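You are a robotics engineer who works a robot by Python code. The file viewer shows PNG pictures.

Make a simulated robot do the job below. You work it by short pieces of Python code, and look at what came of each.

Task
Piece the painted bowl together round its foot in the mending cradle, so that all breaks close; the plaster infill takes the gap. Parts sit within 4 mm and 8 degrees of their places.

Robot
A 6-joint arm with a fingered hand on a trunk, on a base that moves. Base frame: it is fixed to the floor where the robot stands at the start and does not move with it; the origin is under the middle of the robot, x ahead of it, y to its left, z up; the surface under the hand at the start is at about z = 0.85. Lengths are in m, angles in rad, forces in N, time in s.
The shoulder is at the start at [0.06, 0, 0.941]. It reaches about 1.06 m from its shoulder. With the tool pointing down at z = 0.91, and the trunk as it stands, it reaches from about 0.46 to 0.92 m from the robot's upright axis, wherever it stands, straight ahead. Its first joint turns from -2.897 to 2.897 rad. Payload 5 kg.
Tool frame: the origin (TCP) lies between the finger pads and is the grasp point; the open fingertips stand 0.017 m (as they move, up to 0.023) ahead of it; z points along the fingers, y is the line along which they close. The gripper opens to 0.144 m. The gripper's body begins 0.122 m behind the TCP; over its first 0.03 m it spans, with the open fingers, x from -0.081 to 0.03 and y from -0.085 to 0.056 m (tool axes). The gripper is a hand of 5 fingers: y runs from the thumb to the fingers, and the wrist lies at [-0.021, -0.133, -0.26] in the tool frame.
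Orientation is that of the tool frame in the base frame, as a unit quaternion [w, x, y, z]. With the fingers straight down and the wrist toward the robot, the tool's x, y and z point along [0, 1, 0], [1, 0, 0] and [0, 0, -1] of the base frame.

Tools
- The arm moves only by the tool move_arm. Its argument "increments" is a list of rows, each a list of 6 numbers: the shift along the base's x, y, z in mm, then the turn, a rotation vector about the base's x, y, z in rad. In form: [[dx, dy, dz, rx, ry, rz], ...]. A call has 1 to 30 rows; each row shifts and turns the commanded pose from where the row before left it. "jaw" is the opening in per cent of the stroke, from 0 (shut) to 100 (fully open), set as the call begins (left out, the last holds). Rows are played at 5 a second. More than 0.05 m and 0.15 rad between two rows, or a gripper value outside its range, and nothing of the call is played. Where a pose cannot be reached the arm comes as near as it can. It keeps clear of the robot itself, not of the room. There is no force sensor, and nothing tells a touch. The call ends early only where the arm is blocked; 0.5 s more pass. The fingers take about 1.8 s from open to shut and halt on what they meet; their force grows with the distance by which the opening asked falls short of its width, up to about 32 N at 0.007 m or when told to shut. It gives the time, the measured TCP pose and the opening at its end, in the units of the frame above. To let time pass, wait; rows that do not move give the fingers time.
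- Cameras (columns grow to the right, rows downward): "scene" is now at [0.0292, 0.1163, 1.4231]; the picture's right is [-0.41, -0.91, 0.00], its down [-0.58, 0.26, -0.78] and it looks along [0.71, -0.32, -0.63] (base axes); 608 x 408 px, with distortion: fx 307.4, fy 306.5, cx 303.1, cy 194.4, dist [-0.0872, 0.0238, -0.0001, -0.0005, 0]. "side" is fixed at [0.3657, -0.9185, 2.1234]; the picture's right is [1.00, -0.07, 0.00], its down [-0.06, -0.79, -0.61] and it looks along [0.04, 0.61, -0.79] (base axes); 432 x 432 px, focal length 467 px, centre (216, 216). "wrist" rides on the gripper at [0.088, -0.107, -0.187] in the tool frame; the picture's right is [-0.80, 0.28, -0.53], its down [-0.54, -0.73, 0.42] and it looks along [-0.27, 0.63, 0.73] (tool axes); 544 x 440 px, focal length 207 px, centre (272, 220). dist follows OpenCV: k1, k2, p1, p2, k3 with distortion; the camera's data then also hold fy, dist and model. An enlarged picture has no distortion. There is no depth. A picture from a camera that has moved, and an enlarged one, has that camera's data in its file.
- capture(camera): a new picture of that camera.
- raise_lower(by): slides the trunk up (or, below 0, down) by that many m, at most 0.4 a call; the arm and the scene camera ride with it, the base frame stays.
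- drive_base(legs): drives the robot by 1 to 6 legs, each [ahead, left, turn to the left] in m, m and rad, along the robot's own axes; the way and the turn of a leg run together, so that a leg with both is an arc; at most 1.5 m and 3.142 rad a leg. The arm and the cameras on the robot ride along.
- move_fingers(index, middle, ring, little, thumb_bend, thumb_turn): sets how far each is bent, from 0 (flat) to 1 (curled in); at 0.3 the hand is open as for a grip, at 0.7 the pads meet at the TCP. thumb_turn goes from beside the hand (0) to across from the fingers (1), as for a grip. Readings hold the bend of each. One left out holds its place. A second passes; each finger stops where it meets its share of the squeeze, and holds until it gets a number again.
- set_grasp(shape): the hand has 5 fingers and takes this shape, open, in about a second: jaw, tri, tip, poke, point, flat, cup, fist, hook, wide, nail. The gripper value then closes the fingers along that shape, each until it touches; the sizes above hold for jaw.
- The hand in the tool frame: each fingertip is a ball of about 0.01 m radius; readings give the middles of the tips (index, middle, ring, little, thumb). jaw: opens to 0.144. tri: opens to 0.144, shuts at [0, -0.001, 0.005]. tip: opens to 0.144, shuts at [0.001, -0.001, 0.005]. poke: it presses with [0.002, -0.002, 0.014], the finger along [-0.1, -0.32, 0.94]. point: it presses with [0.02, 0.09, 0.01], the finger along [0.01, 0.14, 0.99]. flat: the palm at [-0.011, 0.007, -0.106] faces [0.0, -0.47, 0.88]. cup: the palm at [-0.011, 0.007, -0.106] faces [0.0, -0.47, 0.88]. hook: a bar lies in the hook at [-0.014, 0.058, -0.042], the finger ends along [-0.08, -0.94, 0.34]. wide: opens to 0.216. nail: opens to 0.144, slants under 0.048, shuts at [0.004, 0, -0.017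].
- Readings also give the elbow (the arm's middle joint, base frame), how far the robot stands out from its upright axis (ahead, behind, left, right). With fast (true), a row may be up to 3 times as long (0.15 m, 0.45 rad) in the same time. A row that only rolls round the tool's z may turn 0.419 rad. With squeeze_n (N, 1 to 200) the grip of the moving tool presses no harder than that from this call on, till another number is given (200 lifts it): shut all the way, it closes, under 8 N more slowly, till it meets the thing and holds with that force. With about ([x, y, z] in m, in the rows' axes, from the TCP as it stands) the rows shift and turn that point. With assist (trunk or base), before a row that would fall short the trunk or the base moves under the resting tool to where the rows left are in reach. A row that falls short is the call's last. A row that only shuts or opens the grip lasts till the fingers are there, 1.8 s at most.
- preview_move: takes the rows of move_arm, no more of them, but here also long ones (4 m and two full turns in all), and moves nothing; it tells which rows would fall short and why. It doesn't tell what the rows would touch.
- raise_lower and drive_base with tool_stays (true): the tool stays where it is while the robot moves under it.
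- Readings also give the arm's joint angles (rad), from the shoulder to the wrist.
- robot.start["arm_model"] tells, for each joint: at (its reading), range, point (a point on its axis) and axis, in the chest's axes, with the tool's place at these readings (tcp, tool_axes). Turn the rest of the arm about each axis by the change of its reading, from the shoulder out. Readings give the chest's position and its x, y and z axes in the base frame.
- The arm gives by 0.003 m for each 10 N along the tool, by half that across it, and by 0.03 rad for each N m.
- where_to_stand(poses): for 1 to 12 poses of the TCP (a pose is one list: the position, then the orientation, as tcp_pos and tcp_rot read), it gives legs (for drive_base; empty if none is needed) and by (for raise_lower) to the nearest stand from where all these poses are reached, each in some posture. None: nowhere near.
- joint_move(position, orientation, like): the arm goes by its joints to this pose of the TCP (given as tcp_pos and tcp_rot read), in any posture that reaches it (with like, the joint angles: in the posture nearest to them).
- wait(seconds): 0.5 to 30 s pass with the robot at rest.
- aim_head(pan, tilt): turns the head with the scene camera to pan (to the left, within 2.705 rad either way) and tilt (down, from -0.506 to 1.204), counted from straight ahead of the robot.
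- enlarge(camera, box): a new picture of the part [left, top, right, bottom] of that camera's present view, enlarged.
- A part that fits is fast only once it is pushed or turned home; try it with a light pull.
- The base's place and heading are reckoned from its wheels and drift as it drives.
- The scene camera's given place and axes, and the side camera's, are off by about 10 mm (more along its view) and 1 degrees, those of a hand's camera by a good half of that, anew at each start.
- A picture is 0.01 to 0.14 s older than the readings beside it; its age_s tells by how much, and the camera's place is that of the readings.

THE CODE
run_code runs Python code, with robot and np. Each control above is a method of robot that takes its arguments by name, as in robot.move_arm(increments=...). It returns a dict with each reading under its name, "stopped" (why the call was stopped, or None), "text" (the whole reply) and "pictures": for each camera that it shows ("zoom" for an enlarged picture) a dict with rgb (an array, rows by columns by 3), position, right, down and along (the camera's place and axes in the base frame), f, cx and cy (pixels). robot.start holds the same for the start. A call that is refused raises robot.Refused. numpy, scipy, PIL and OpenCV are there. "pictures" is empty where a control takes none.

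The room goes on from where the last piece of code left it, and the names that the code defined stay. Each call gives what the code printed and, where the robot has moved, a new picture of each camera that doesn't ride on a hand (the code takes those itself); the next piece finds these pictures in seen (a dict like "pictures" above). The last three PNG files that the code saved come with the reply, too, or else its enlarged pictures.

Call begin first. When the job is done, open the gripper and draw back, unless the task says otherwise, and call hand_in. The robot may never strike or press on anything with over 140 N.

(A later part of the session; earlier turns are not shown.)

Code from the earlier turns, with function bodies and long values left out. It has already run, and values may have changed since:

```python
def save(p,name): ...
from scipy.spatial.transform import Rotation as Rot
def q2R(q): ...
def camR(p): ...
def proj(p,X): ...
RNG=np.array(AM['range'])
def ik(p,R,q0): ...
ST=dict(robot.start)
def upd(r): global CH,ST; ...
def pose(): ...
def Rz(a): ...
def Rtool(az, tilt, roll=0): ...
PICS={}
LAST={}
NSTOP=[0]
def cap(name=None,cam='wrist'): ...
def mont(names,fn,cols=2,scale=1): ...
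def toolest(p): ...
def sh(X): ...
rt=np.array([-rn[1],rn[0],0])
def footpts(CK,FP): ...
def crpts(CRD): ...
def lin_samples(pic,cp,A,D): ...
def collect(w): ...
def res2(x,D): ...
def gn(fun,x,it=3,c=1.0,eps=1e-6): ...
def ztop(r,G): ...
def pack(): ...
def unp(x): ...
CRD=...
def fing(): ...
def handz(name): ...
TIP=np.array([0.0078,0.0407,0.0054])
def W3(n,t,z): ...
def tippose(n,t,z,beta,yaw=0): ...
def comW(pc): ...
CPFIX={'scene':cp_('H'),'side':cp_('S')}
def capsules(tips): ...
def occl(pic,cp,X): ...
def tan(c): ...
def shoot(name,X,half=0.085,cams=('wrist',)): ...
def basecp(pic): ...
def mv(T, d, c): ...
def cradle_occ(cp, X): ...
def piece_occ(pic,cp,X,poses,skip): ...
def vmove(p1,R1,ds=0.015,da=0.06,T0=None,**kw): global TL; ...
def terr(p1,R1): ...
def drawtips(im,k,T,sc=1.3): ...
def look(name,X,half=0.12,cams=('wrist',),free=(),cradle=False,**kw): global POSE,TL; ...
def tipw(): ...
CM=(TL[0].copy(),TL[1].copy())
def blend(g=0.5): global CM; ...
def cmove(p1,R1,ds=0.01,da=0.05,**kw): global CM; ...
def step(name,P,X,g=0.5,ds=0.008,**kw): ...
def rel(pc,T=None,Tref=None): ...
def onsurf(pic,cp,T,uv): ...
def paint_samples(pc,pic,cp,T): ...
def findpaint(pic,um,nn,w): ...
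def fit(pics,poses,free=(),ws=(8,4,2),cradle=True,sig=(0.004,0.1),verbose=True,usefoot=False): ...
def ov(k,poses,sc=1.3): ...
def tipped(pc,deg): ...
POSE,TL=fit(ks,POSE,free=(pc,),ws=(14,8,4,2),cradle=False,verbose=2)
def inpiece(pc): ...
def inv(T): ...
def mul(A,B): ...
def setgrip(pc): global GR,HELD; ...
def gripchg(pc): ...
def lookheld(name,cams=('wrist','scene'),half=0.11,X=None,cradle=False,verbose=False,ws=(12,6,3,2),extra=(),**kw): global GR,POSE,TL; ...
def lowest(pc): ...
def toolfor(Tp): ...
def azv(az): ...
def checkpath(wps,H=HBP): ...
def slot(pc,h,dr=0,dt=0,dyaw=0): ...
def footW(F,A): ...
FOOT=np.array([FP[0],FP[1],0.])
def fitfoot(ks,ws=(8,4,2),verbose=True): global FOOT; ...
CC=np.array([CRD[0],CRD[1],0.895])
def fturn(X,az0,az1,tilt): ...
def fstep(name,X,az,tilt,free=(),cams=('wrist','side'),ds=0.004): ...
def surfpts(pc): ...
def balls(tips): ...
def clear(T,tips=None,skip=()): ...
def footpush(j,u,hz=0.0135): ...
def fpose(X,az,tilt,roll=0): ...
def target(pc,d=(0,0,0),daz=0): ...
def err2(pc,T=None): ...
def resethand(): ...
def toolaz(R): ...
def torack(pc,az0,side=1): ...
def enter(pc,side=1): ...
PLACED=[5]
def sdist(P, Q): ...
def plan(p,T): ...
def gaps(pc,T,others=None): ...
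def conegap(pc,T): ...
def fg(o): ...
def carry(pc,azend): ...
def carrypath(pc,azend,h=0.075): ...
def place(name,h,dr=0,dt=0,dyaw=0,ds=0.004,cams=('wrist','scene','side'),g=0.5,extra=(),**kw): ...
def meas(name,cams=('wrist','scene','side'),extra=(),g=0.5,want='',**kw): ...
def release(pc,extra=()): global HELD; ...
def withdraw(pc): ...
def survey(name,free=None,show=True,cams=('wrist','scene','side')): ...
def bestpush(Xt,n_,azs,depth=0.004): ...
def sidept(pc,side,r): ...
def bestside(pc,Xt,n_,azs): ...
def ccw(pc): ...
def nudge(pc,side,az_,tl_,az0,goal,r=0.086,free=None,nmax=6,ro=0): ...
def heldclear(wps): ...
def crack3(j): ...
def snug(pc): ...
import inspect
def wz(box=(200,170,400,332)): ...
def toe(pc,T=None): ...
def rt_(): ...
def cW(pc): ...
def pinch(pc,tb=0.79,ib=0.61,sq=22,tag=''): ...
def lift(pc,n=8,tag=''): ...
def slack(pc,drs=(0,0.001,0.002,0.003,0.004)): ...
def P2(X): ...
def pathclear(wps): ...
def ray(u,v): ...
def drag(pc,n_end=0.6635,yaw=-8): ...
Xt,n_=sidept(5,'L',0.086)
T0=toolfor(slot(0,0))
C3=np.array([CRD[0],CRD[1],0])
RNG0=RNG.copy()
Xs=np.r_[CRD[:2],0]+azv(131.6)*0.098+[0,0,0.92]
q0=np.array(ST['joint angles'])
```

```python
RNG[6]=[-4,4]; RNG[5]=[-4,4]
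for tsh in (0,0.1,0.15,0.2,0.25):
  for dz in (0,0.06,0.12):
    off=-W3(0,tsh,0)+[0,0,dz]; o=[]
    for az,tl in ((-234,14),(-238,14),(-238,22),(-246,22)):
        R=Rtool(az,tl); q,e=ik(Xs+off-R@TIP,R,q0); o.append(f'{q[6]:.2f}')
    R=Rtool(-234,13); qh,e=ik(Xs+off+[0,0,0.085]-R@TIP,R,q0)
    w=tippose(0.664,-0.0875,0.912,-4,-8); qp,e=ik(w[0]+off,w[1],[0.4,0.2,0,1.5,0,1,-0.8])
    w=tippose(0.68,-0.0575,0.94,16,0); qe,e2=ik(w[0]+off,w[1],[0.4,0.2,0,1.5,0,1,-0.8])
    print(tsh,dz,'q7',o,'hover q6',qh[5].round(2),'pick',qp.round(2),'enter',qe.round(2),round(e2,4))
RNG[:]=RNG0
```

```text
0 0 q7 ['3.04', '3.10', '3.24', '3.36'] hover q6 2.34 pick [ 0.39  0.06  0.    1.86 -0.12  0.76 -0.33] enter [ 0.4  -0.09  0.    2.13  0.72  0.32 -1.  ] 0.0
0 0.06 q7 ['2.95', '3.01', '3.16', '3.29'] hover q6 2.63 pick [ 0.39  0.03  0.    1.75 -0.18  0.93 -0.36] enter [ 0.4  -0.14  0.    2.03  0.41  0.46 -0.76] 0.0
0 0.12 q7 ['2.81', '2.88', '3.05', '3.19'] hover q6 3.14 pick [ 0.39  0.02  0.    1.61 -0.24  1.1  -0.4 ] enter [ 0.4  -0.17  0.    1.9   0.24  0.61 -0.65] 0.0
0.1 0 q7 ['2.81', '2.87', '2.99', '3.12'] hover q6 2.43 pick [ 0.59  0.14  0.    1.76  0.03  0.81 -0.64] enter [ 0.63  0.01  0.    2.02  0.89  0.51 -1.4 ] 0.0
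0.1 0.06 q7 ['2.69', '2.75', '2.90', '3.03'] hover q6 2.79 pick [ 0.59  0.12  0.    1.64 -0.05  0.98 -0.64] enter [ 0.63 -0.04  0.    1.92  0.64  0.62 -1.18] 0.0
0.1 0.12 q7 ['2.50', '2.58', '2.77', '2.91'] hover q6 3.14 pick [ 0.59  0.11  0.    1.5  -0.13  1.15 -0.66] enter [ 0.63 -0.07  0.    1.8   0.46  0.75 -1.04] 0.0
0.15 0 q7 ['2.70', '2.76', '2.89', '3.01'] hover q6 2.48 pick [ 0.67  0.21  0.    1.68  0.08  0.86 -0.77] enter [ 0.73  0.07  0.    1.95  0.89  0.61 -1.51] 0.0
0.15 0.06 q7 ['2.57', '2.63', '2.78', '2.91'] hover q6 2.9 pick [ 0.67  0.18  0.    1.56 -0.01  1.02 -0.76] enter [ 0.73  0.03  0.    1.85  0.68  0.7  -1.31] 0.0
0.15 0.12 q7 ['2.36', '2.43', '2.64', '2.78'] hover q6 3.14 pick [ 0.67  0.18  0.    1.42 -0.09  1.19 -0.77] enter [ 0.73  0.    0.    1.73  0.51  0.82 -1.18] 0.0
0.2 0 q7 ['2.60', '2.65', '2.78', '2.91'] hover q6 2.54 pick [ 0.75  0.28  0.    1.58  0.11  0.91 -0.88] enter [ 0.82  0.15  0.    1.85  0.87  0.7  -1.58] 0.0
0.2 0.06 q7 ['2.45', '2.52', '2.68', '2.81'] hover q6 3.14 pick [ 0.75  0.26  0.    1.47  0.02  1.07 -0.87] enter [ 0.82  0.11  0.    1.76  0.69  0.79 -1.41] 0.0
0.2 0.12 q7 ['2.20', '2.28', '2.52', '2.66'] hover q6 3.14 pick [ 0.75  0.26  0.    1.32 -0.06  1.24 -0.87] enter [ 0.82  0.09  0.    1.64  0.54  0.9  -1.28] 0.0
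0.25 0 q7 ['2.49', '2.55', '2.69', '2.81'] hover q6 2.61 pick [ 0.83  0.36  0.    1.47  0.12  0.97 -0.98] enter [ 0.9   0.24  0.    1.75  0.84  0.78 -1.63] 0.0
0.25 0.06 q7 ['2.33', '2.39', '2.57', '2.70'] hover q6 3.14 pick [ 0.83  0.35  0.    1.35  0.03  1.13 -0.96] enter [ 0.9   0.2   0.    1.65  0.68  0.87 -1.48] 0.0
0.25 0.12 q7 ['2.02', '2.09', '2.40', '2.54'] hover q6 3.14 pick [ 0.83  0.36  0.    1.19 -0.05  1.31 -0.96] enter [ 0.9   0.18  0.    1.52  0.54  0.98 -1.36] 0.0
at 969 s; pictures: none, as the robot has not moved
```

```python
Xt,n_=sidept(5,'L',0.086)
print(clear(fpose(Xt+n_*0.003,-200,18)),clear(fpose(Xt+n_*0.003+[0,0,0.015],-200,18)),clear(fpose(Xt+n_*0.004+[0,0,0.03],-200,18)))
ks=nudge(5,'L',-200,18,-185,lambda: ccw(5)<-0.85,free=(5,4),nmax=6)
ks=survey('s0b')
mont([ov(k,POSE) for k in ks[:2]],'a.png'); slack(3,(0,0.001))
```

```text
{'cradle': (np.float64(4.9), 'idx'), 5: (np.float64(2.6), 'idx')} {'cradle': (np.float64(19.9), 'idx'), 5: (np.float64(3.3), 'idx')} {'cradle': (np.float64(34.8), 'idx'), 5: (np.float64(11.4), 'idx')}
path: ik err 0.0 max joint step 0.12 wall 0.117 min q2 -0.02 end q [ 0.1859  0.0333  0.      1.7149 -0.6831  2.1334  2.5678]
n1 tip err [ 0.6 -0.7  1.2]
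foot d [-0.21 -0.16] |0.3| toward az -143 yaw -0.3  n=[('e', 5), ('r', 44), ('e', 6), ('r', 45)] res 0.16
n20 tip err [0.3 0.  0.8] pc5 d(rad,ccw,z) [-0.3 -0.1 -0.1] rot(rad,ccw,z) [-0.6  0.3 -0.5] max 0.8 pc4 d(rad,ccw,z) [ 0.   0.  -0.3] rot(rad,ccw,z) [ 0.1 -0.   0. ] max 0.5
foot d [-0.21 -0.15] |0.3| toward az -145 yaw -0.4  n=[('e', 3), ('r', 46), ('e', 1), ('r', 44), ('e', 6), ('r', 46)] res 0.13
n21 tip err [ 0.4 -0.9 -0.1] pc5 d(rad,ccw,z) [-0.3 -0.  -0.1] rot(rad,ccw,z) [-0.5  0.4 -0.5] max 0.7 pc4 d(rad,ccw,z) [ 0.1 -0.1 -0.3] rot(rad,ccw,z) [ 0.3 -0.3  0. ] max 0.7
foot d [-0.22 -0.19] |0.3| toward az -140 yaw -0.4  n=[('e', 3), ('r', 44), ('r', 44), ('e', 6), ('r', 43)] res 0.11
n22 tip err [ 0.   1.  -0.7] pc5 d(rad,ccw,z) [-0.2 -0.3 -0.1] rot(rad,ccw,z) [-0.5  0.4 -0.8] max 0.9 pc4 d(rad,ccw,z) [ 0.2 -0.1 -0.3] rot(rad,ccw,z) [ 0.2 -0.4  0. ] max 0.8
foot d [-0.24 -0.13] |0.3| toward az -152 yaw -0.5  n=[('e', 4), ('r', 45), ('e', 1), ('r', 45), ('e', 5), ('r', 45)] res 0.15
n23 tip err [-0.   0.7 -0.2] pc5 d(rad,ccw,z) [-0.2 -0.6  0.1] rot(rad,ccw,z) [-0.2  0.3 -1.4] max 1.4 pc4 d(rad,ccw,z) [ 0.1 -0.5 -0.1] rot(rad,ccw,z) [ 0.2 -0.4 -0.4] max 0.9
foot d [-0.21 -0.15] |0.3| toward az -144 yaw -0.1  n=[('e', 5), ('r', 41), ('e', 1), ('r', 45), ('e', 4), ('r', 43)] res 0.14
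n24 tip err [0.2 0.  0.6] pc5 d(rad,ccw,z) [-0.1 -0.7  0.3] rot(rad,ccw,z) [-0.2  0.3 -1.7] max 1.8 pc4 d(rad,ccw,z) [ 0.2 -0.7 -0.1] rot(rad,ccw,z) [ 0.3 -0.5 -0.6] max 1.2
foot d [-0.18 -0.13] |0.2| toward az -143 yaw 0.1  n=[('e', 5), ('r', 44), ('r', 38), ('e', 4), ('r', 45)] res 0.13
n25 tip err [ 0.2 -0.6 -0.1] pc5 d(rad,ccw,z) [-0.1 -1.3  0.1] rot(rad,ccw,z) [-0.3  0.4 -1.6] max 2.3 pc4 d(rad,ccw,z) [ 0.5 -1.2  0.3] rot(rad,ccw,z) [ 0.4 -1.6 -1. ] max 2.4
foot d [-0.21 -0.12] |0.2| toward az -149 yaw 0.0  n=[('e', 6), ('r', 46), ('r', 42), ('e', 4), ('r', 44)] res 0.12
foot d [-0.18 -0.27] |0.3| toward az -123 yaw 0.0  n=[('e', 6), ('r', 46), ('r', 45), ('e', 6), ('r', 44)] res 0.11
pc5 d(rad,ccw,z) [-0.3 -1.3 -0.1] rot(rad,ccw,z) [-0.5  0.1 -1.5] max 2.1 {'foot': -0.1, 4: -0.0}
pc4 d(rad,ccw,z) [ 0.1 -1.2  0.1] rot(rad,ccw,z) [ 0.3 -0.8 -0.9] max 2.1 {'foot': 0.4, 5: -0.0, 1: -1.0}
pc1 d(rad,ccw,z) [-0.2 -0.5 -0.1] rot(rad,ccw,z) [-0.3  0.1 -0.2] max 0.7 {'foot': -0.2, 4: -1.0, 2: -0.2}
pc2 d(rad,ccw,z) [ 0.3 -0.3  0.3] rot(rad,ccw,z) [-0.6 -0.9  0.1] max 1.3 {'foot': 0.6, 1: -0.2, 6: -0.7}
pc6 d(rad,ccw,z) [0.1 0.7 1. ] rot(rad,ccw,z) [ 0.2 -0.7  0.6] max 1.9 {'foot': 0.2, 2: -0.7, 0: -0.0}
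pc0 d(rad,ccw,z) [0.1 1.  0.4] rot(rad,ccw,z) [-0.1 -0.5  0.7] max 1.6 {'foot': 0.3, 6: -0.0}
dr 0 dt,yaw [ 0.02 -0.06] {'foot': -0.1, 0: 1.1, 5: 1.1}
dr 0.001 dt,yaw [-0.28 -0.86] {'foot': 0.7, 0: 1.3, 5: 1.3}
at 983 s; pictures: scene, side, a.png
```

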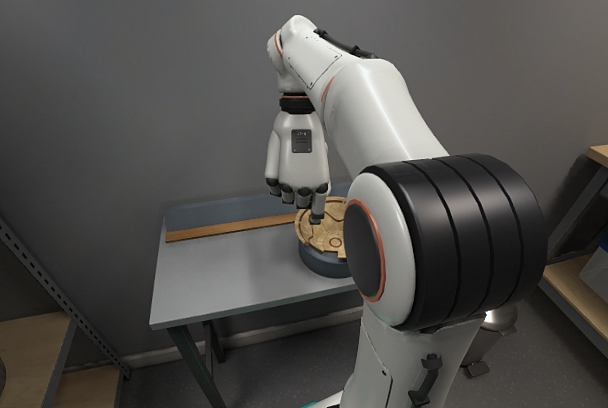

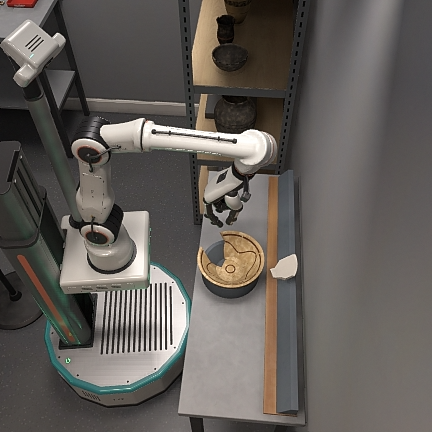

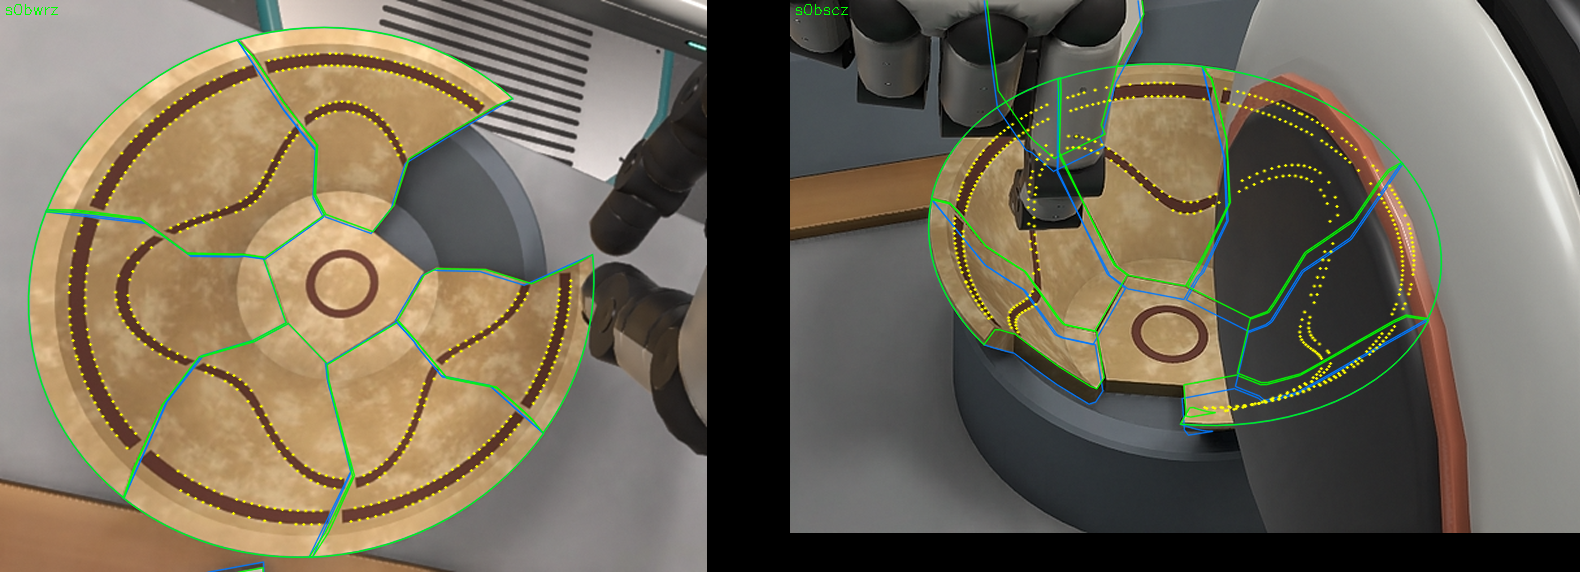

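```python
wps=fturn(W3(0.47,-0.20,1.04),-200,-100,18); checkpath(wps); assert pathclear(wps)>20
for w in wps: cmove(*w,ds=0.025,da=0.1)
ks=survey('s0c')
POSE0=dict(POSE); FOOT0=FOOT.copy()
mont([ov(k,POSE) for k in ks[:2]],'a.png'); slack(3,(0,0.001))
print(ST['text'])
sc0=cap('sc_before',cam='scene'); print(sc0['position'],camR(sc0))
```

```text
path: ik err 0.0 max joint step 0.11 wall 0.093 min q2 -0.13 end q [ 0.4736 -0.1306  0.      1.6755 -0.8854  1.8119  0.7113]
hand path clearance (87.0, 'cradle', 'idx')
foot d [-0.29 -0.37] |0.5| toward az -128 yaw 0.1  n=[('e', 6), ('r', 46), ('r', 46), ('r', 10)] res 0.13
pc5 d(rad,ccw,z) [-0.5 -1.2 -0.1] rot(rad,ccw,z) [-0.4  0.1 -1.6] max 2.2 {'foot': -0.2, 4: -0.4}
pc4 d(rad,ccw,z) [-0.3 -1.   0.1] rot(rad,ccw,z) [ 0.4 -0.5 -0.9] max 2.1 {'foot': 0.1, 5: -0.4, 1: -1.0}
pc1 d(rad,ccw,z) [-0.5 -0.7  0.1] rot(rad,ccw,z) [-0.5  0.  -0.2] max 1.2 {'foot': -0.2, 4: -1.0, 2: -0.7}
pc2 d(rad,ccw,z) [ 0.2 -0.2 -0.1] rot(rad,ccw,z) [-0.3 -0.8  0.4] max 1.1 {'foot': 0.4, 1: -0.7, 6: -0.5}
pc6 d(rad,ccw,z) [0.2 0.7 0.3] rot(rad,ccw,z) [ 0.4 -0.6  0.8] max 1.4 {'foot': 0.1, 2: -0.5, 0: -0.6}
pc0 d(rad,ccw,z) [0.3 1.1 0.3] rot(rad,ccw,z) [-0.9 -1.4  0.6] max 2.4 {'foot': 1.0, 6: -0.6}
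dr 0 dt,yaw [-0.3  -0.85] {'foot': -0.3, 0: 0.9, 5: 0.9}
dr 0.001 dt,yaw [ 0.2  -0.26] {'foot': 0.8, 0: 1.2, 5: 1.2}
time: 988.8
tcp_pos: [0.4312, -0.2329, 1.0578]
tcp_rot: [-0.154, 0.984, -0.083, 0.013]
gripper_width: 0.0177
shape: fingers
bend: [0.53, 1.0, 1.0, 1.0, 0.77, 1.0]
fingertips: [[0.0082, 0.0412, 0.0056], [-0.0137, -0.0106, -0.081], [-0.0347, -0.0132, -0.088], [-0.0515, -0.0142, -0.0948], [0.0038, 0.0105, -0.0048]]
joint angles: [0.469, -0.134, 0.0, 1.677, -0.888, 1.812, 0.71]
elbow: [0.0536, 0.0048, 1.2975]
trunk travel left (down, up): [-0.35, 0.24]
robot x, y, heading: [-0.0046, -0.0008, -0.001]
stands out: [0.545, 0.319, 0.319, 0.326]
chest position: [0.0005, -0.0014, 0.9406]
chest axes: [[1.0, 0.0, -0.0004], [0.0, 1.0, 0.0001], [0.0004, -0.0001, 1.0]]
head pan, tilt: [-0.421, 0.684]
[0.0293 0.116  1.4232] [[-0.408  -0.577   0.7076]
 [-0.913   0.2578 -0.3162]
 [ 0.0001 -0.775  -0.6319]]
at 989 s; pictures: scene, side, a.png
```

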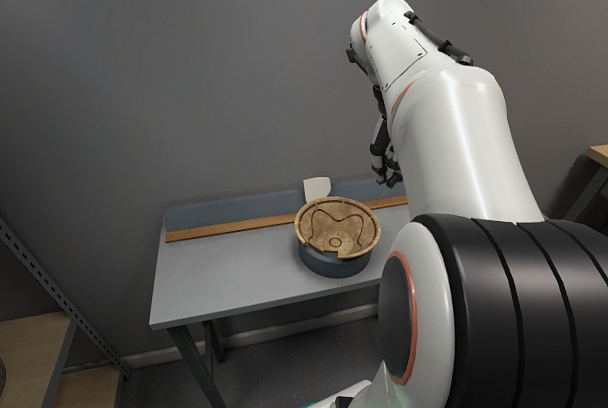

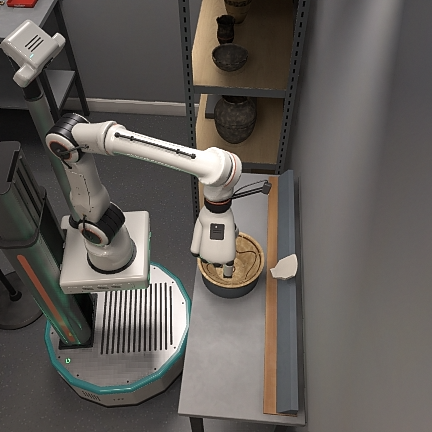

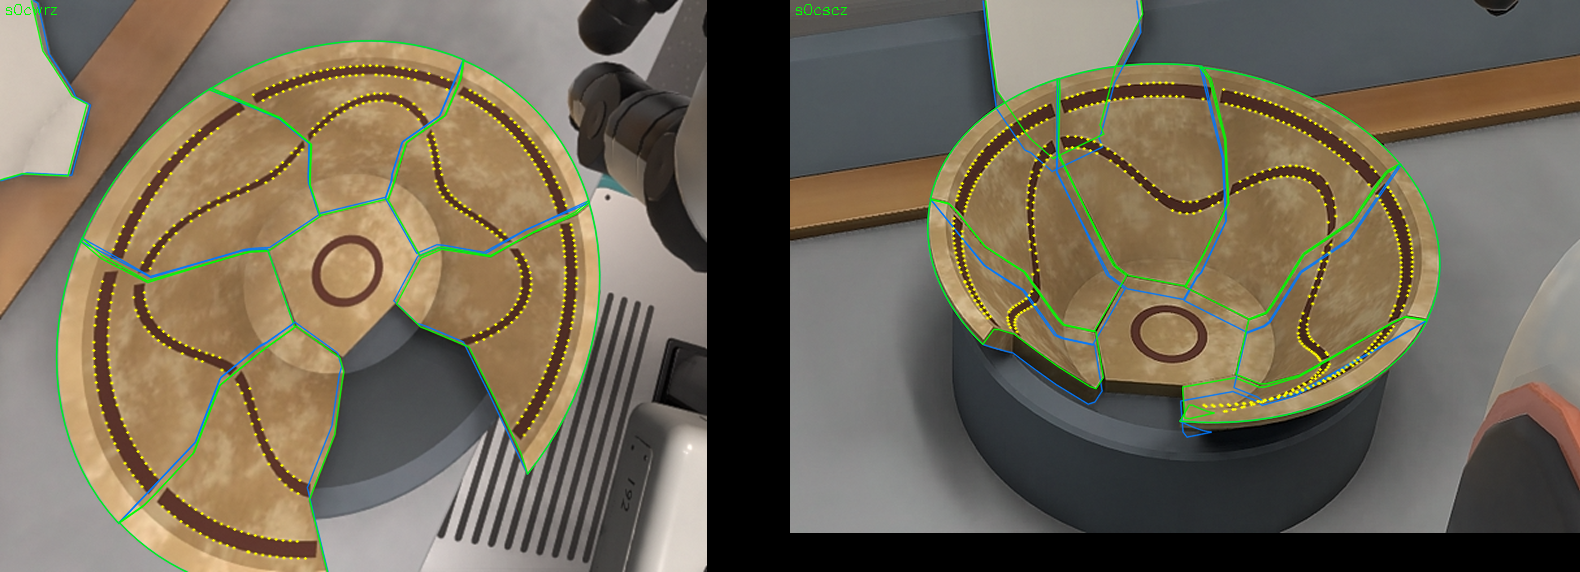

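```python
POSE,_=fit(['s0bwrz','s0bsiz','s0cwrz','s0cscz','s0csiz'],POSE,free=tuple(PLACED),ws=(4,2),sig=(0.002,0.03),verbose=False)
for p in PLACED: print(err2(p),fg(gaps(p,POSE[p])))
POSE0=dict(POSE); slack(3,(0,0.001))
before=pose(); CMb=CM
r=upd(robot.drive_base(legs=[[0.026,0.218,0]])); upd(robot.wait(seconds=1)); print(ST['text'])
```

```text
pc5 d(rad,ccw,z) [-0.3 -1.4 -0.1] rot(rad,ccw,z) [-0.4  0.1 -1.6] max 2.2 {'foot': 0.0, 4: -0.4}
pc4 d(rad,ccw,z) [-0. -1.  0.] rot(rad,ccw,z) [ 0.5 -0.4 -0.8] max 1.9 {'foot': 0.3, 5: -0.4, 1: -0.8}
pc1 d(rad,ccw,z) [-0.3 -0.6  0. ] rot(rad,ccw,z) [-0.5  0.1 -0.3] max 0.9 {'foot': -0.2, 4: -0.8, 2: -0.4}
pc2 d(rad,ccw,z) [ 0.2 -0.1 -0.1] rot(rad,ccw,z) [-0.4 -0.8  0.2] max 1.1 {'foot': 0.4, 1: -0.4, 6: -0.6}
pc6 d(rad,ccw,z) [-0.   0.7  0.4] rot(rad,ccw,z) [ 0.3 -0.7  0.7] max 1.6 {'foot': -0.1, 2: -0.6, 0: -0.4}
pc0 d(rad,ccw,z) [0.2 1.  0.1] rot(rad,ccw,z) [-0.5 -0.9  0.8] max 1.8 {'foot': 0.6, 6: -0.4}
dr 0 dt,yaw [-0.33 -0.53] {'foot': -0.3, 0: 1.0, 5: 1.0}
dr 0.001 dt,yaw [ 0.02 -0.22] {'foot': 0.7, 0: 1.2, 5: 1.2}
time: 991.3
tcp_pos: [0.4551, -0.0182, 1.0571]
tcp_rot: [-0.152, 0.985, -0.085, 0.013]
gripper_width: 0.0177
shape: fingers
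bend: [0.53, 1.0, 1.0, 1.0, 0.77, 1.0]
fingertips: [[0.0082, 0.0412, 0.0056], [-0.0137, -0.0106, -0.081], [-0.0347, -0.0132, -0.088], [-0.0515, -0.0142, -0.0948], [0.0038, 0.0105, -0.0048]]
joint angles: [0.466, -0.136, 0.0, 1.681, -0.894, 1.808, 0.716]
elbow: [0.0755, 0.2174, 1.2962]
trunk travel left (down, up): [-0.35, 0.24]
robot x, y, heading: [0.022, 0.2163, 0.003]
stands out: [0.545, 0.319, 0.319, 0.325]
chest position: [0.0239, 0.216, 0.9411]
chest axes: [[1.0, -0.0025, -0.0004], [0.0025, 1.0, 0.0001], [0.0004, -0.0001, 1.0]]
head pan, tilt: [-0.421, 0.684]
at 991 s; pictures: scene, side
```

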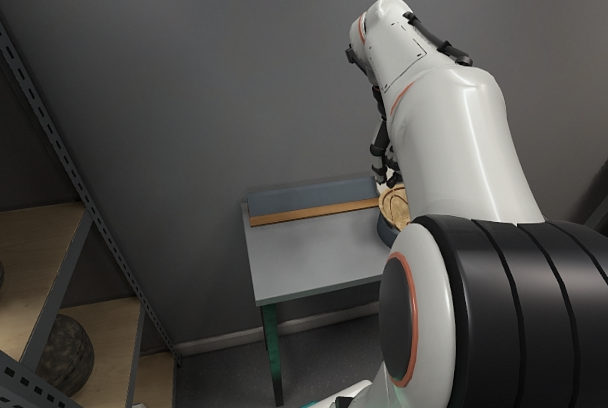

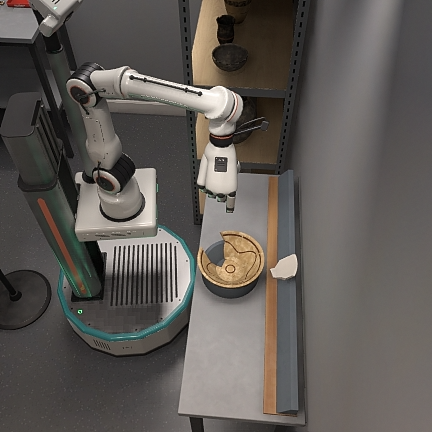

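```python
src=inspect.getsource(fit).replace("[0.0008]*3+[0.0015]*3 if ky[0]=='wrist' else [0.0004]*3+[0.0005]*3","SG[ky[0]]")
SG0={'wrist':[0.0008]*3+[0.0015]*3,'scene':[0.0004]*3+[0.0005]*3,'side':[0.0004]*3+[0.0005]*3}; SG=dict(SG0)
FITSRC=src; exec(src,globals())
WC=(np.zeros(3),np.eye(3))
def pose(): return mul(WC,(np.array(ST['tcp_pos']),q2R(ST['tcp_rot'])))
def wfix(p,cam):
    if cam!='side':
        p['raw']=(np.array(p['position']),camR(p)); p['position']=WC[1]@np.array(p['position'])+WC[0]
        for a in ('right','down','along'): p[a]=WC[1]@np.array(p[a])
    return p
def cap(name=None,cam='wrist'):
    p=wfix(dict(robot.capture(camera=cam)['pictures'][cam]),cam); p['tool']=pose(); p['cam']=cam; NSTOP[0]+=1; p['stop']=NSTOP[0]; p['q']=ST['joint angles']; LAST[cam]=p
    if name: PICS[name]=p
    return p
def zoom(name,X,half,cam='wrist',show=None):
    p=LAST[cam]; uv=proj(p,X)[0]; H,W=p['rgb'].shape[:2]
    d=(np.array(X)-p['position'])@p['along']; hw=max(half/d*p['f'],W/12); hh=hw*H/W
    box=[uv[0]-hw,uv[1]-hh,uv[0]+hw,uv[1]+hh]
    dx=max(0,-box[0])-max(0,box[2]-W); dy=max(0,-box[1])-max(0,box[3]-H)
    box=[int(round(box[0]+dx)),int(round(box[1]+dy)),int(round(box[2]+dx)),int(round(box[3]+dy))]
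    z=wfix(dict(robot.enlarge(camera=cam,box=box)['pictures']['zoom']),cam); z['tool']=pose(); z['cam']=cam; z['stop']=p['stop']; z['q']=ST['joint angles']
    PICS[name]=z
    if show: save(z,show)
    return z
CPFIX0=dict(CPFIX)
def orth(R): return Rot.from_matrix(R).as_matrix()
SCOFF=mul(inv((sc0['position'],orth(camR(sc0)))),CPFIX0['scene'])
def scene_from_report():
    p=cap(cam='scene'); CPFIX['scene']=mul((p['position'],orth(camR(p))),SCOFF)
scene_from_report()
TL=pose(); CM=TL
SG['wrist']=[0.005]*3+[0.008]*3
ks=shoot('g0',CC+[0,0,0.01],0.155,('wrist','scene','side'))
_,T=fit(ks[:1],POSE,ws=(20,14,8,4,2),verbose=2)
E0=mul(T,inv(toolest(PICS[ks[0]]))); print('shift at cradle mm',((E0[1]@CC+E0[0]-CC)*1000).round(1),np.degrees(Rot.from_matrix(E0[1]).as_rotvec()).round(2))
mont([ov(k,POSE) for k in ks[:2]],'a.png')
```

```text
g0wrz/0:17:0.53 g0wrzP/0:6:0.35 g0wrz/1:17:0.53 g0wrzP/1:65:0.15 g0wrz/2:13:0.20 g0wrzP/2:76:0.10 g0wrz/3:34:0.10 g0wrz/4:14:1.12 g0wrzP/4:58:0.25 g0wrz/5:32:0.49 g0wrzP/5:42:0.25 g0wrz/6:25:0.20 g0wrzP/6:82:0.28 g0wrz/cr:7:0.18
 cam corr wrist [2.3 2.8 1.3] [ 0.11 -0.06  0.15] sd [0.24 0.18 0.33]
shift at cradle mm [2.7 3.1 1. ] [ 0.11 -0.06  0.15]
at 991 s; pictures: a.png
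```

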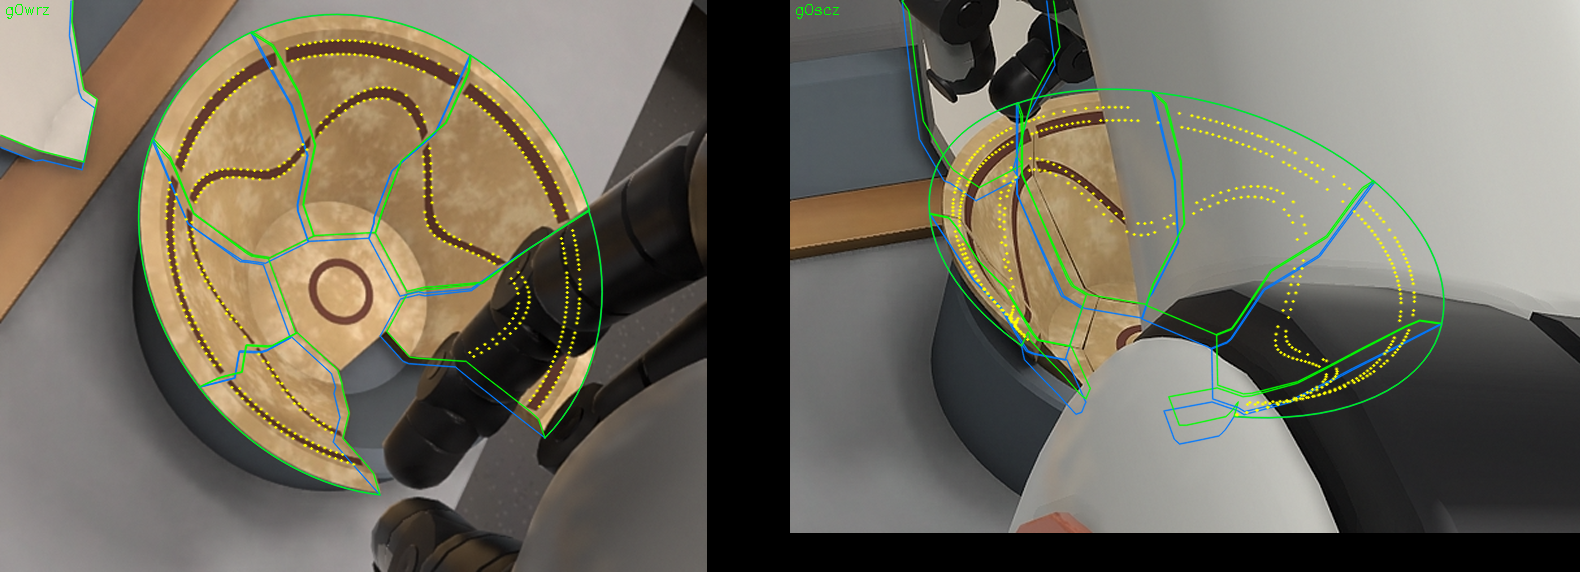

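```python
WC=(CC+np.array([2.7,3.1,0])*1e-3-Rz(0.15)@CC,Rz(0.15)); scene_from_report(); TL=pose(); CM=TL
ES=[]; SCK=[]
for i,(X,az,tl) in enumerate(((W3(0.47,-0.20,1.04),-100,18),(W3(0.53,-0.22,1.03),-50,15),(W3(0.58,-0.14,1.03),-15,8))):
    wps=fturn(X,toolaz(CM[1])+1e-3,az,tl); assert checkpath(wps)>0.03; assert pathclear(wps)>20
    for w in wps: cmove(*w,ds=0.025,da=0.1)
    upd(robot.wait(seconds=0.5))
    ks=shoot(f'g{i+1}',CC+[0.02,0,0.01],0.17,('wrist','scene'))
    _,T=fit(ks[:1],POSE,ws=(8,4,2),verbose=True)
    E0=mul(T,inv(toolest(PICS[ks[0]]))); print('shift at cradle mm',((E0[1]@CC+E0[0]-CC)*1000).round(1),np.degrees(Rot.from_matrix(E0[1]).as_rotvec()).round(2)); ES.append(E0); SCK.append(ks[1]); TL=T; blend(0.8)
mont([ov(k,POSE) for k in SCK[1:]],'a.png')
```

```text
path: ik err 0.0 max joint step 0.05 wall 0.113 min q2 -0.11 end q [ 0.8748  0.2198  0.      1.2794 -0.7793  1.7163  0.3551]
hand path clearance (99,)
g1wrz/cr:13:0.10
 cam corr wrist [ 0.3 -0.1  0.5] [-0.14  0.1   0.01] sd [0.29 0.27 0.25]
shift at cradle mm [-0.  -0.5  0.2] [-0.14  0.1   0.01]
path: ik err 0.0 max joint step 0.11 wall 0.114 min q2 0.21 end q [ 0.9655  0.3275  0.      1.1723 -0.3984  1.496  -0.5316]
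hand path clearance (99,)
g2wrz/cr:12:0.08
 cam corr wrist [-0.2  0.4 -0.5] [-0.13  0.17  0.02] sd [0.38 0.32 0.35]
shift at cradle mm [-0.7  0.  -0.7] [-0.13  0.17  0.02]
path: ik err 0.0 max joint step 0.09 wall 0.084 min q2 0.28 end q [ 0.929   0.2843  0.      1.2659 -0.0786  1.4201 -1.1318]
hand path clearance (99,)
g3wrz/cr:14:0.13
 cam corr wrist [ 0.6 -0.8 -0.3] [ 0.07  0.05 -0.04] sd [0.34 0.36 0.29]
shift at cradle mm [ 0.5 -0.6 -0.1] [ 0.07  0.05 -0.04]
at 1000 s; pictures: scene, side, a.png
```

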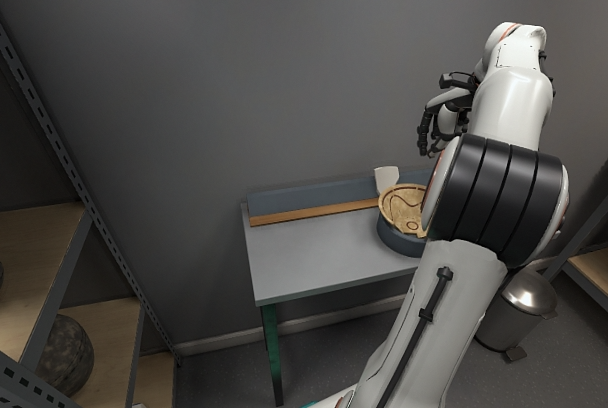

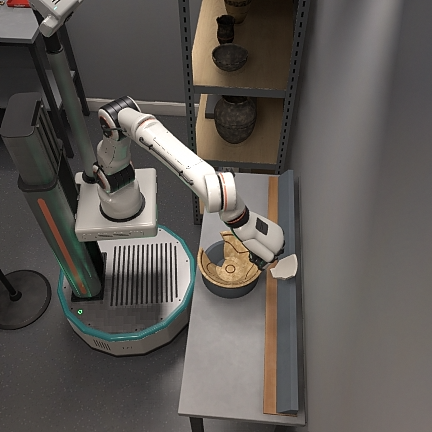

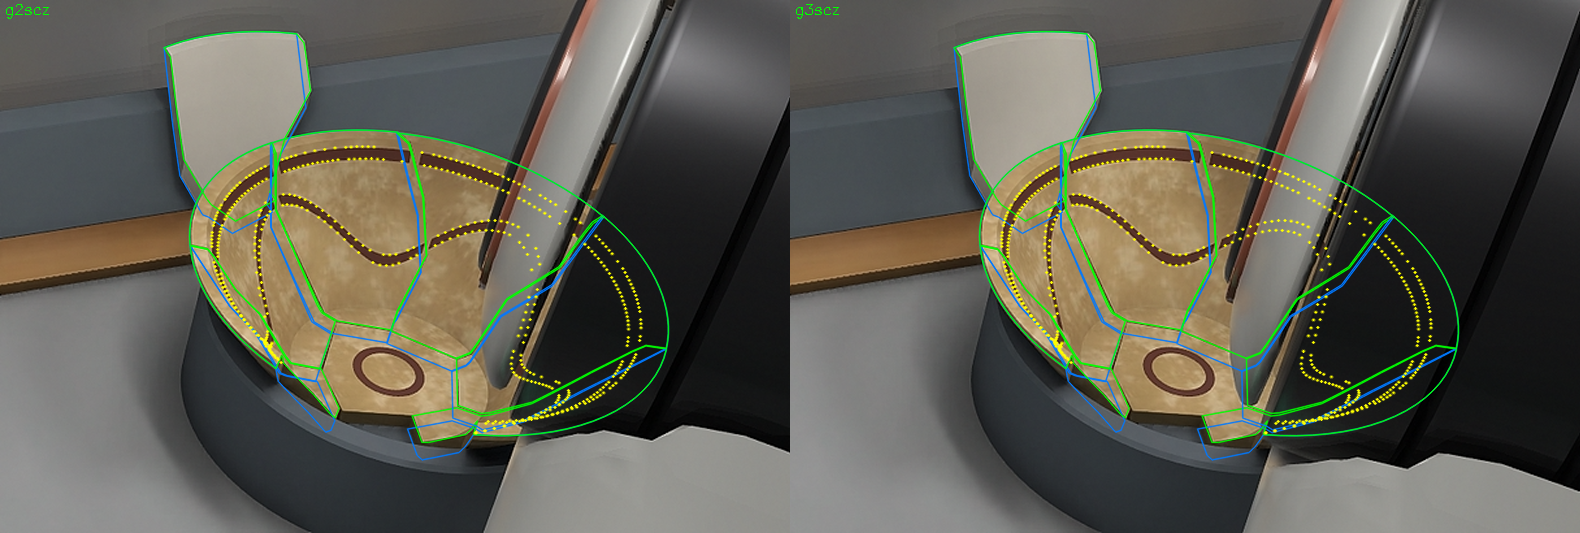

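```python
WC=(WC[0]+np.array([0,-0.3e-3,0]),WC[1]); scene_from_report()
SG['scene']=[0.002]*3+[0.002]*3
fit(SCK[1:2],POSE,ws=(6,3,2),verbose=2); CPFIX['scene']=PICS[SCK[1]]['cp']
SG=dict(SG0)
tc=comW(3)@rt; o=0.03
path=[tippose(0.668,tc+o,0.975,16),tippose(0.679,tc+o,0.955,16),tippose(0.6812,tc+o,0.942,16),tippose(0.6812,tc+o,0.928,15),tippose(0.6785,tc+o*0.93,0.9138,9),tippose(0.6795,tc,0.9132,9),tippose(0.669,tc,0.9133,3,-3),tippose(0.663,tc,0.9115,-4,-8)]
for nm,th in (('0.60',[0.0003,-0.029,0.004]),('0.66',[0.0004,-0.018,0.004]),('0.70',[0.0004,-0.011,0.004])):
    tips=list(ST['fingertips']); tips[4]=th; print(nm)
    for w in path: print('   ',{k:(float(v[0]),v[1]) for k,v in clear(w,tips).items()})
```

```text
g2scz/0:3:0.53 g2scz/1:16:0.44 g2sczP/1:68:0.16 g2scz/2:11:0.86 g2sczP/2:42:0.29 g2scz/3:38:0.20 g2scz/4:18:0.21 g2sczP/4:75:0.13 g2scz/5:21:0.66 g2scz/6:1:1.53 g2sczP/6:4:0.32 g2scz/cr:2:0.07
 cam corr scene [0.3 1.3 0.2] [-0.03  0.01  0.01] sd [0.86 0.84 1.11]
0.60
    {'cradle': (51.7, 'th'), 1: (23.4, 'th'), 4: (23.6, 'th')}
    {'cradle': (46.2, 'th'), 1: (25.0, 'th'), 3: (17.5, 'idx'), 4: (25.3, 'th')}
    {'cradle': (42.5, 'th'), 1: (20.9, 'th2'), 3: (7.6, 'idx'), 4: (20.9, 'th2')}
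    {'cradle': (37.7, 'th'), 1: (14.7, 'th2'), 3: (2.5, 'idx'), 4: (14.7, 'th2')}
    {'cradle': (32.9, 'th'), 1: (12.2, 'th2'), 3: (4.8, 'idx'), 4: (12.4, 'th2')}
    {'cradle': (32.2, 'th'), 1: (11.1, 'th2'), 3: (2.6, 'idx'), 4: (24.7, 'th2')}
    {'cradle': (23.5, 'th'), 1: (7.3, 'th2'), 3: (-5.3, 'idx'), 4: (19.6, 'th2')}
    {'cradle': (19.4, 'th'), 1: (6.9, 'th'), 3: (-8.1, 'idx2'), 4: (16.3, 'th')}
0.66
    {'cradle': (60.7, 'th')}
    {'cradle': (56.7, 'th'), 3: (17.5, 'idx')}
    {'cradle': (52.1, 'th'), 1: (26.5, 'th2'), 3: (7.6, 'idx'), 4: (26.5, 'th2')}
    {'cradle': (45.0, 'th2'), 1: (19.4, 'th2'), 3: (2.5, 'idx'), 4: (19.4, 'th2')}
    {'cradle': (40.3, 'th2'), 1: (16.7, 'th2'), 3: (4.8, 'idx'), 4: (16.9, 'th2')}
    {'cradle': (39.3, 'th2'), 1: (15.5, 'th2'), 3: (2.6, 'idx'), 4: (27.8, 'th2')}
    {'cradle': (33.5, 'th'), 1: (13.0, 'th2'), 3: (-5.3, 'idx'), 4: (23.8, 'th2')}
    {'cradle': (29.5, 'th'), 1: (14.4, 'th2'), 3: (-8.1, 'idx2'), 4: (21.7, 'th2')}
0.70
    {'cradle': (66.7, 'th')}
    {'cradle': (63.0, 'th'), 3: (17.5, 'idx')}
    {'cradle': (57.0, 'th2'), 1: (29.7, 'th2'), 3: (7.6, 'idx'), 4: (29.7, 'th2')}
    {'cradle': (48.4, 'th2'), 1: (22.1, 'th2'), 3: (2.5, 'idx'), 4: (22.1, 'th2')}
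    {'cradle': (43.7, 'th2'), 1: (19.2, 'th2'), 3: (2.9, 'th'), 4: (19.4, 'th2')}
    {'cradle': (42.8, 'th2'), 1: (18.1, 'th2'), 3: (2.6, 'idx'), 4: (29.7, 'th2')}
    {'cradle': (39.2, 'th'), 1: (16.3, 'th2'), 3: (-5.3, 'idx'), 4: (26.3, 'th2')}
    {'cradle': (36.1, 'th'), 1: (17.5, 'th2'), 3: (-8.1, 'idx2'), 4: (24.7, 'th2')}
at 1000 s; pictures: none, as the robot has not moved
```

```python
pc=3
upd(robot.move_fingers(thumb_bend=0.66)); upd(robot.wait(seconds=1.5)); fing()
wps=[tippose(0.63,tc+o,1.02,10),tippose(0.668,tc+o,0.975,16)]; assert checkpath(wps)>0.012; assert pathclear(wps)>15
for w in wps: cmove(*w,ds=0.015,da=0.08)
upd(robot.wait(seconds=0.5)); ks=look('p3a0',comW(3),cams=('wrist','scene','side'),free=(3,),verbose=True); print(rel(3)); blend(0.8); print(sh(tipw())); fing()
mont([drawtips(ov(k,POSE),k,TL) for k in ks[:2]],'a.png')
```

```text
1003.1 [0.53, 1.0, 1.0, 1.0, 0.66, 1.0] 0.0449 I [0.0082, 0.0412, 0.0056] T [-0.0001, -0.018, 0.0044] M [-0.0137, -0.0106, -0.081]
path: ik err 0.0 max joint step 0.12 wall 0.015 min q2 0.08 end q [ 0.8496  0.1467  0.      1.772   0.7577  0.7788 -1.506 ]
hand path clearance (60.5, 'cradle', 'th')
p3a0wrz/3:36:0.24 p3a0scz/3:29:0.19 p3a0siz/3:39:0.14
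 cam corr wrist [ 0.1 -0.1 -0.3] [0.01 0.02 0.04] sd [0.15 0.22 0.35]
 piece 3 sd [0.12 0.12 0.17] [0.23 0.26 0.26]
com shift(n,t,z) [-0.   0.  -0.1] rot(n,t,z) [-0.  -0.2 -0. ]
[ 0.6684 -0.0568  0.9763]
1006.8 [0.53, 1.0, 1.0, 1.0, 0.66, 1.0] 0.0447 I [0.0082, 0.0412, 0.0056] T [-0.0007, -0.0192, 0.0035] M [-0.0137, -0.0106, -0.081]
at 1007 s; pictures: scene, side, a.png
```

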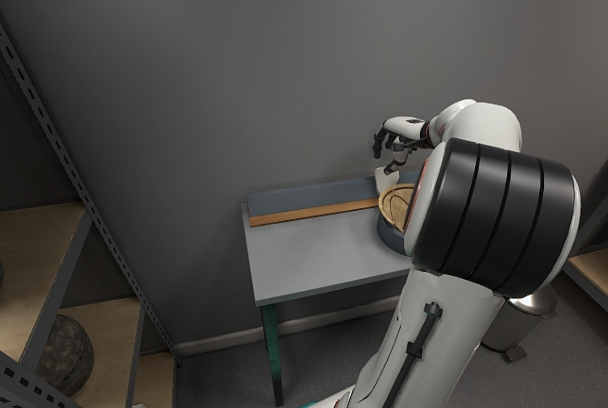

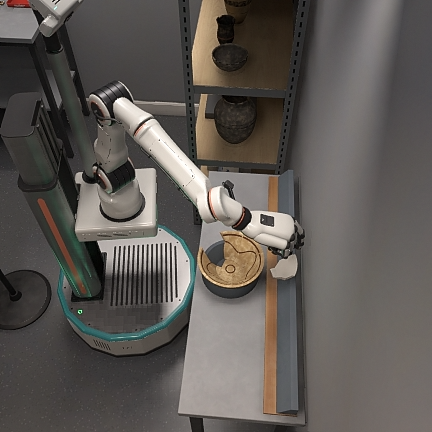

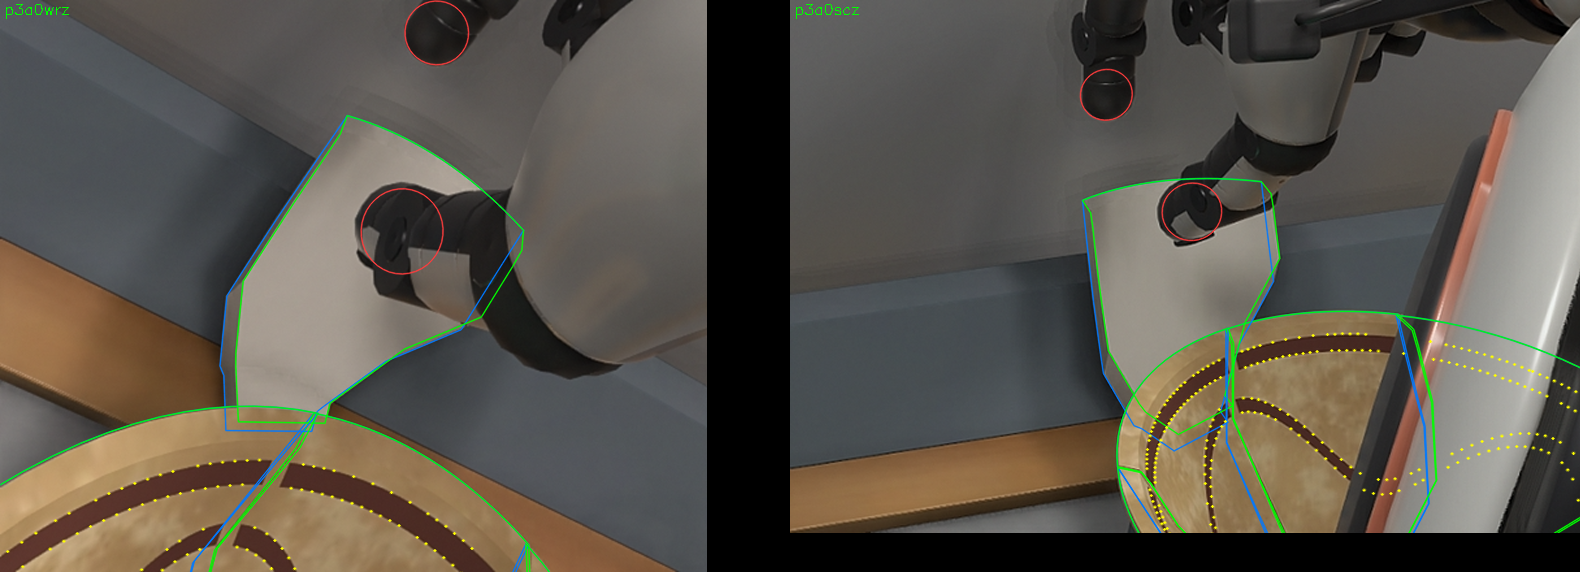

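```python
ks=enter(3); print(clear(TL))
mont([drawtips(ov(k,POSE),k,TL) for k in ks[:2]],'a.png')
```

```text
hover [ 0.6684 -0.0568  0.9764]
p3b tip [ 0.6779 -0.0559  0.9537] err mm [-1.1  1.5 -1.3] deg [ 0.07 -0.18  0.03]
p3d tip [ 0.6803 -0.0565  0.9422] err mm [-0.9  0.9  0.2] deg [ 0.09 -0.21  0.03]
p3e tip [ 0.6815 -0.0581  0.9282] err mm [ 0.3 -0.6  0.2] deg [-0.03  0.03  0.02]
p3f tip [ 0.6773 -0.0605  0.9133] err mm [-1.2 -0.9 -0.5] deg [-0.01  0.38 -0.21]
p3h tip [ 0.6794 -0.0867  0.9135] err mm [-0.1  0.8  0.3] deg [-0.08  0.04 -0.09]
com shift(n,t,z) [-0.1 -1.6  0.2] rot(n,t,z) [ 0.2  0.8 -2.8] index: below rim 9.1 out 14.2 daz 2.5 | thumb: below rim 51.1 out -28.1 daz -8.2
1012.3 [0.53, 1.0, 1.0, 1.0, 0.66, 1.0] 0.0447 I [0.0082, 0.0412, 0.0056] T [-0.0007, -0.0192, 0.0035] M [-0.0137, -0.0106, -0.081]
{'cradle': (np.float64(38.8), 'th2'), 1: (np.float64(15.1), 'th2'), 3: (np.float64(1.8), 'idx'), 4: (np.float64(26.9), 'th2')}
at 1012 s; pictures: scene, side, a.png
```

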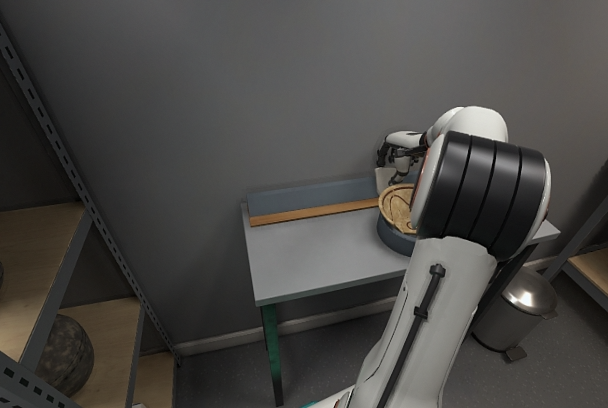

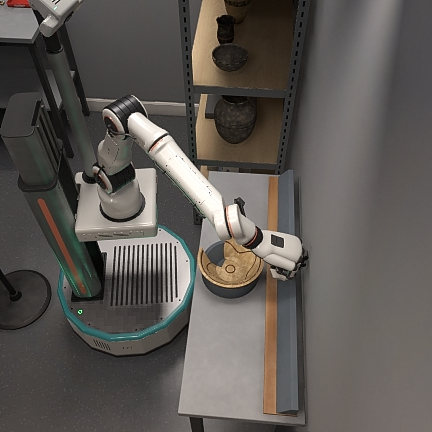

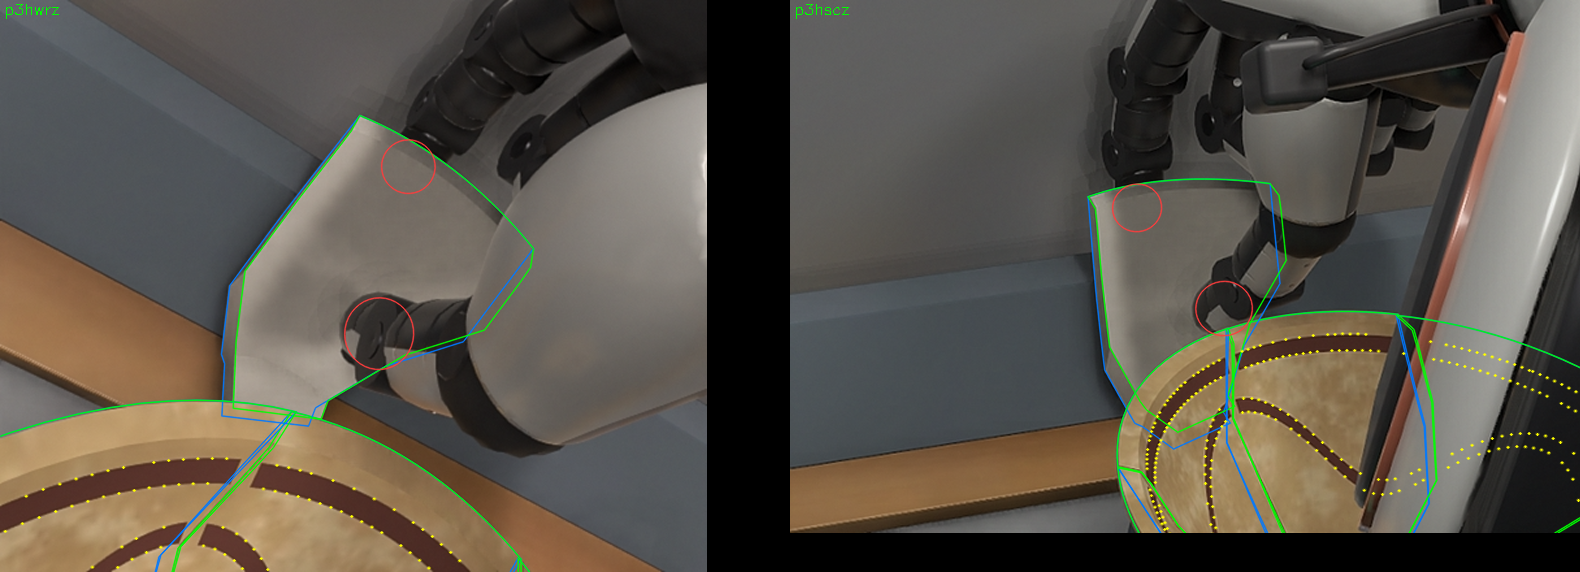

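```python
ks=drag(3); print(toe(3),clear(TL))
mont([drawtips(ov(k,POSE),k,TL) for k in ks[:2]],'a.png')
```

```text
[ 0.6736 -0.0899  0.9128] com shift(n,t,z) [-4.1 -3.6  0.1] rot(n,t,z) [-0.3 -1.2 -5.1] index: below rim 11.4 out 14.3 daz 2.6 | thumb: below rim 49.8 out -30.1 daz -11.2
[ 0.6698 -0.0911  0.9134] com shift(n,t,z) [-6.  -4.4  0.4] rot(n,t,z) [-0.  -1.6 -6.1] index: below rim 12.4 out 12.9 daz 2.8 | thumb: below rim 47.6 out -34.8 daz -9.8
[ 0.6651 -0.0921  0.913 ] com shift(n,t,z) [-9.8 -4.5  0.8] rot(n,t,z) [ 1.5 -3.1 -4.7] index: below rim 14.2 out 13.6 daz 2.0 | thumb: below rim 46.0 out -37.7 daz -5.9
[ 0.6636 -0.0919  0.914 ] com shift(n,t,z) [-10.6  -4.    0.2] rot(n,t,z) [ 0.1 -0.8 -4.6] index: below rim 12.4 out 10.7 daz 1.6 | thumb: below rim 43.0 out -41.9 daz -3.2
1018.4 [0.53, 1.0, 1.0, 1.0, 0.66, 1.0] 0.0451 I [0.0082, 0.0412, 0.0056] T [-0.0007, -0.0192, 0.0035] M [-0.0137, -0.0106, -0.081]
lowest [ 0.5885 -0.074   0.8578] n 0.5883..0.6629 {'cradle': (np.float64(29.8), 'th'), 1: (np.float64(14.8), 'th'), 3: (np.float64(0.9), 'idx'), 4: (np.float64(25.3), 'th2')}
at 1018 s; pictures: scene, side, a.png
```

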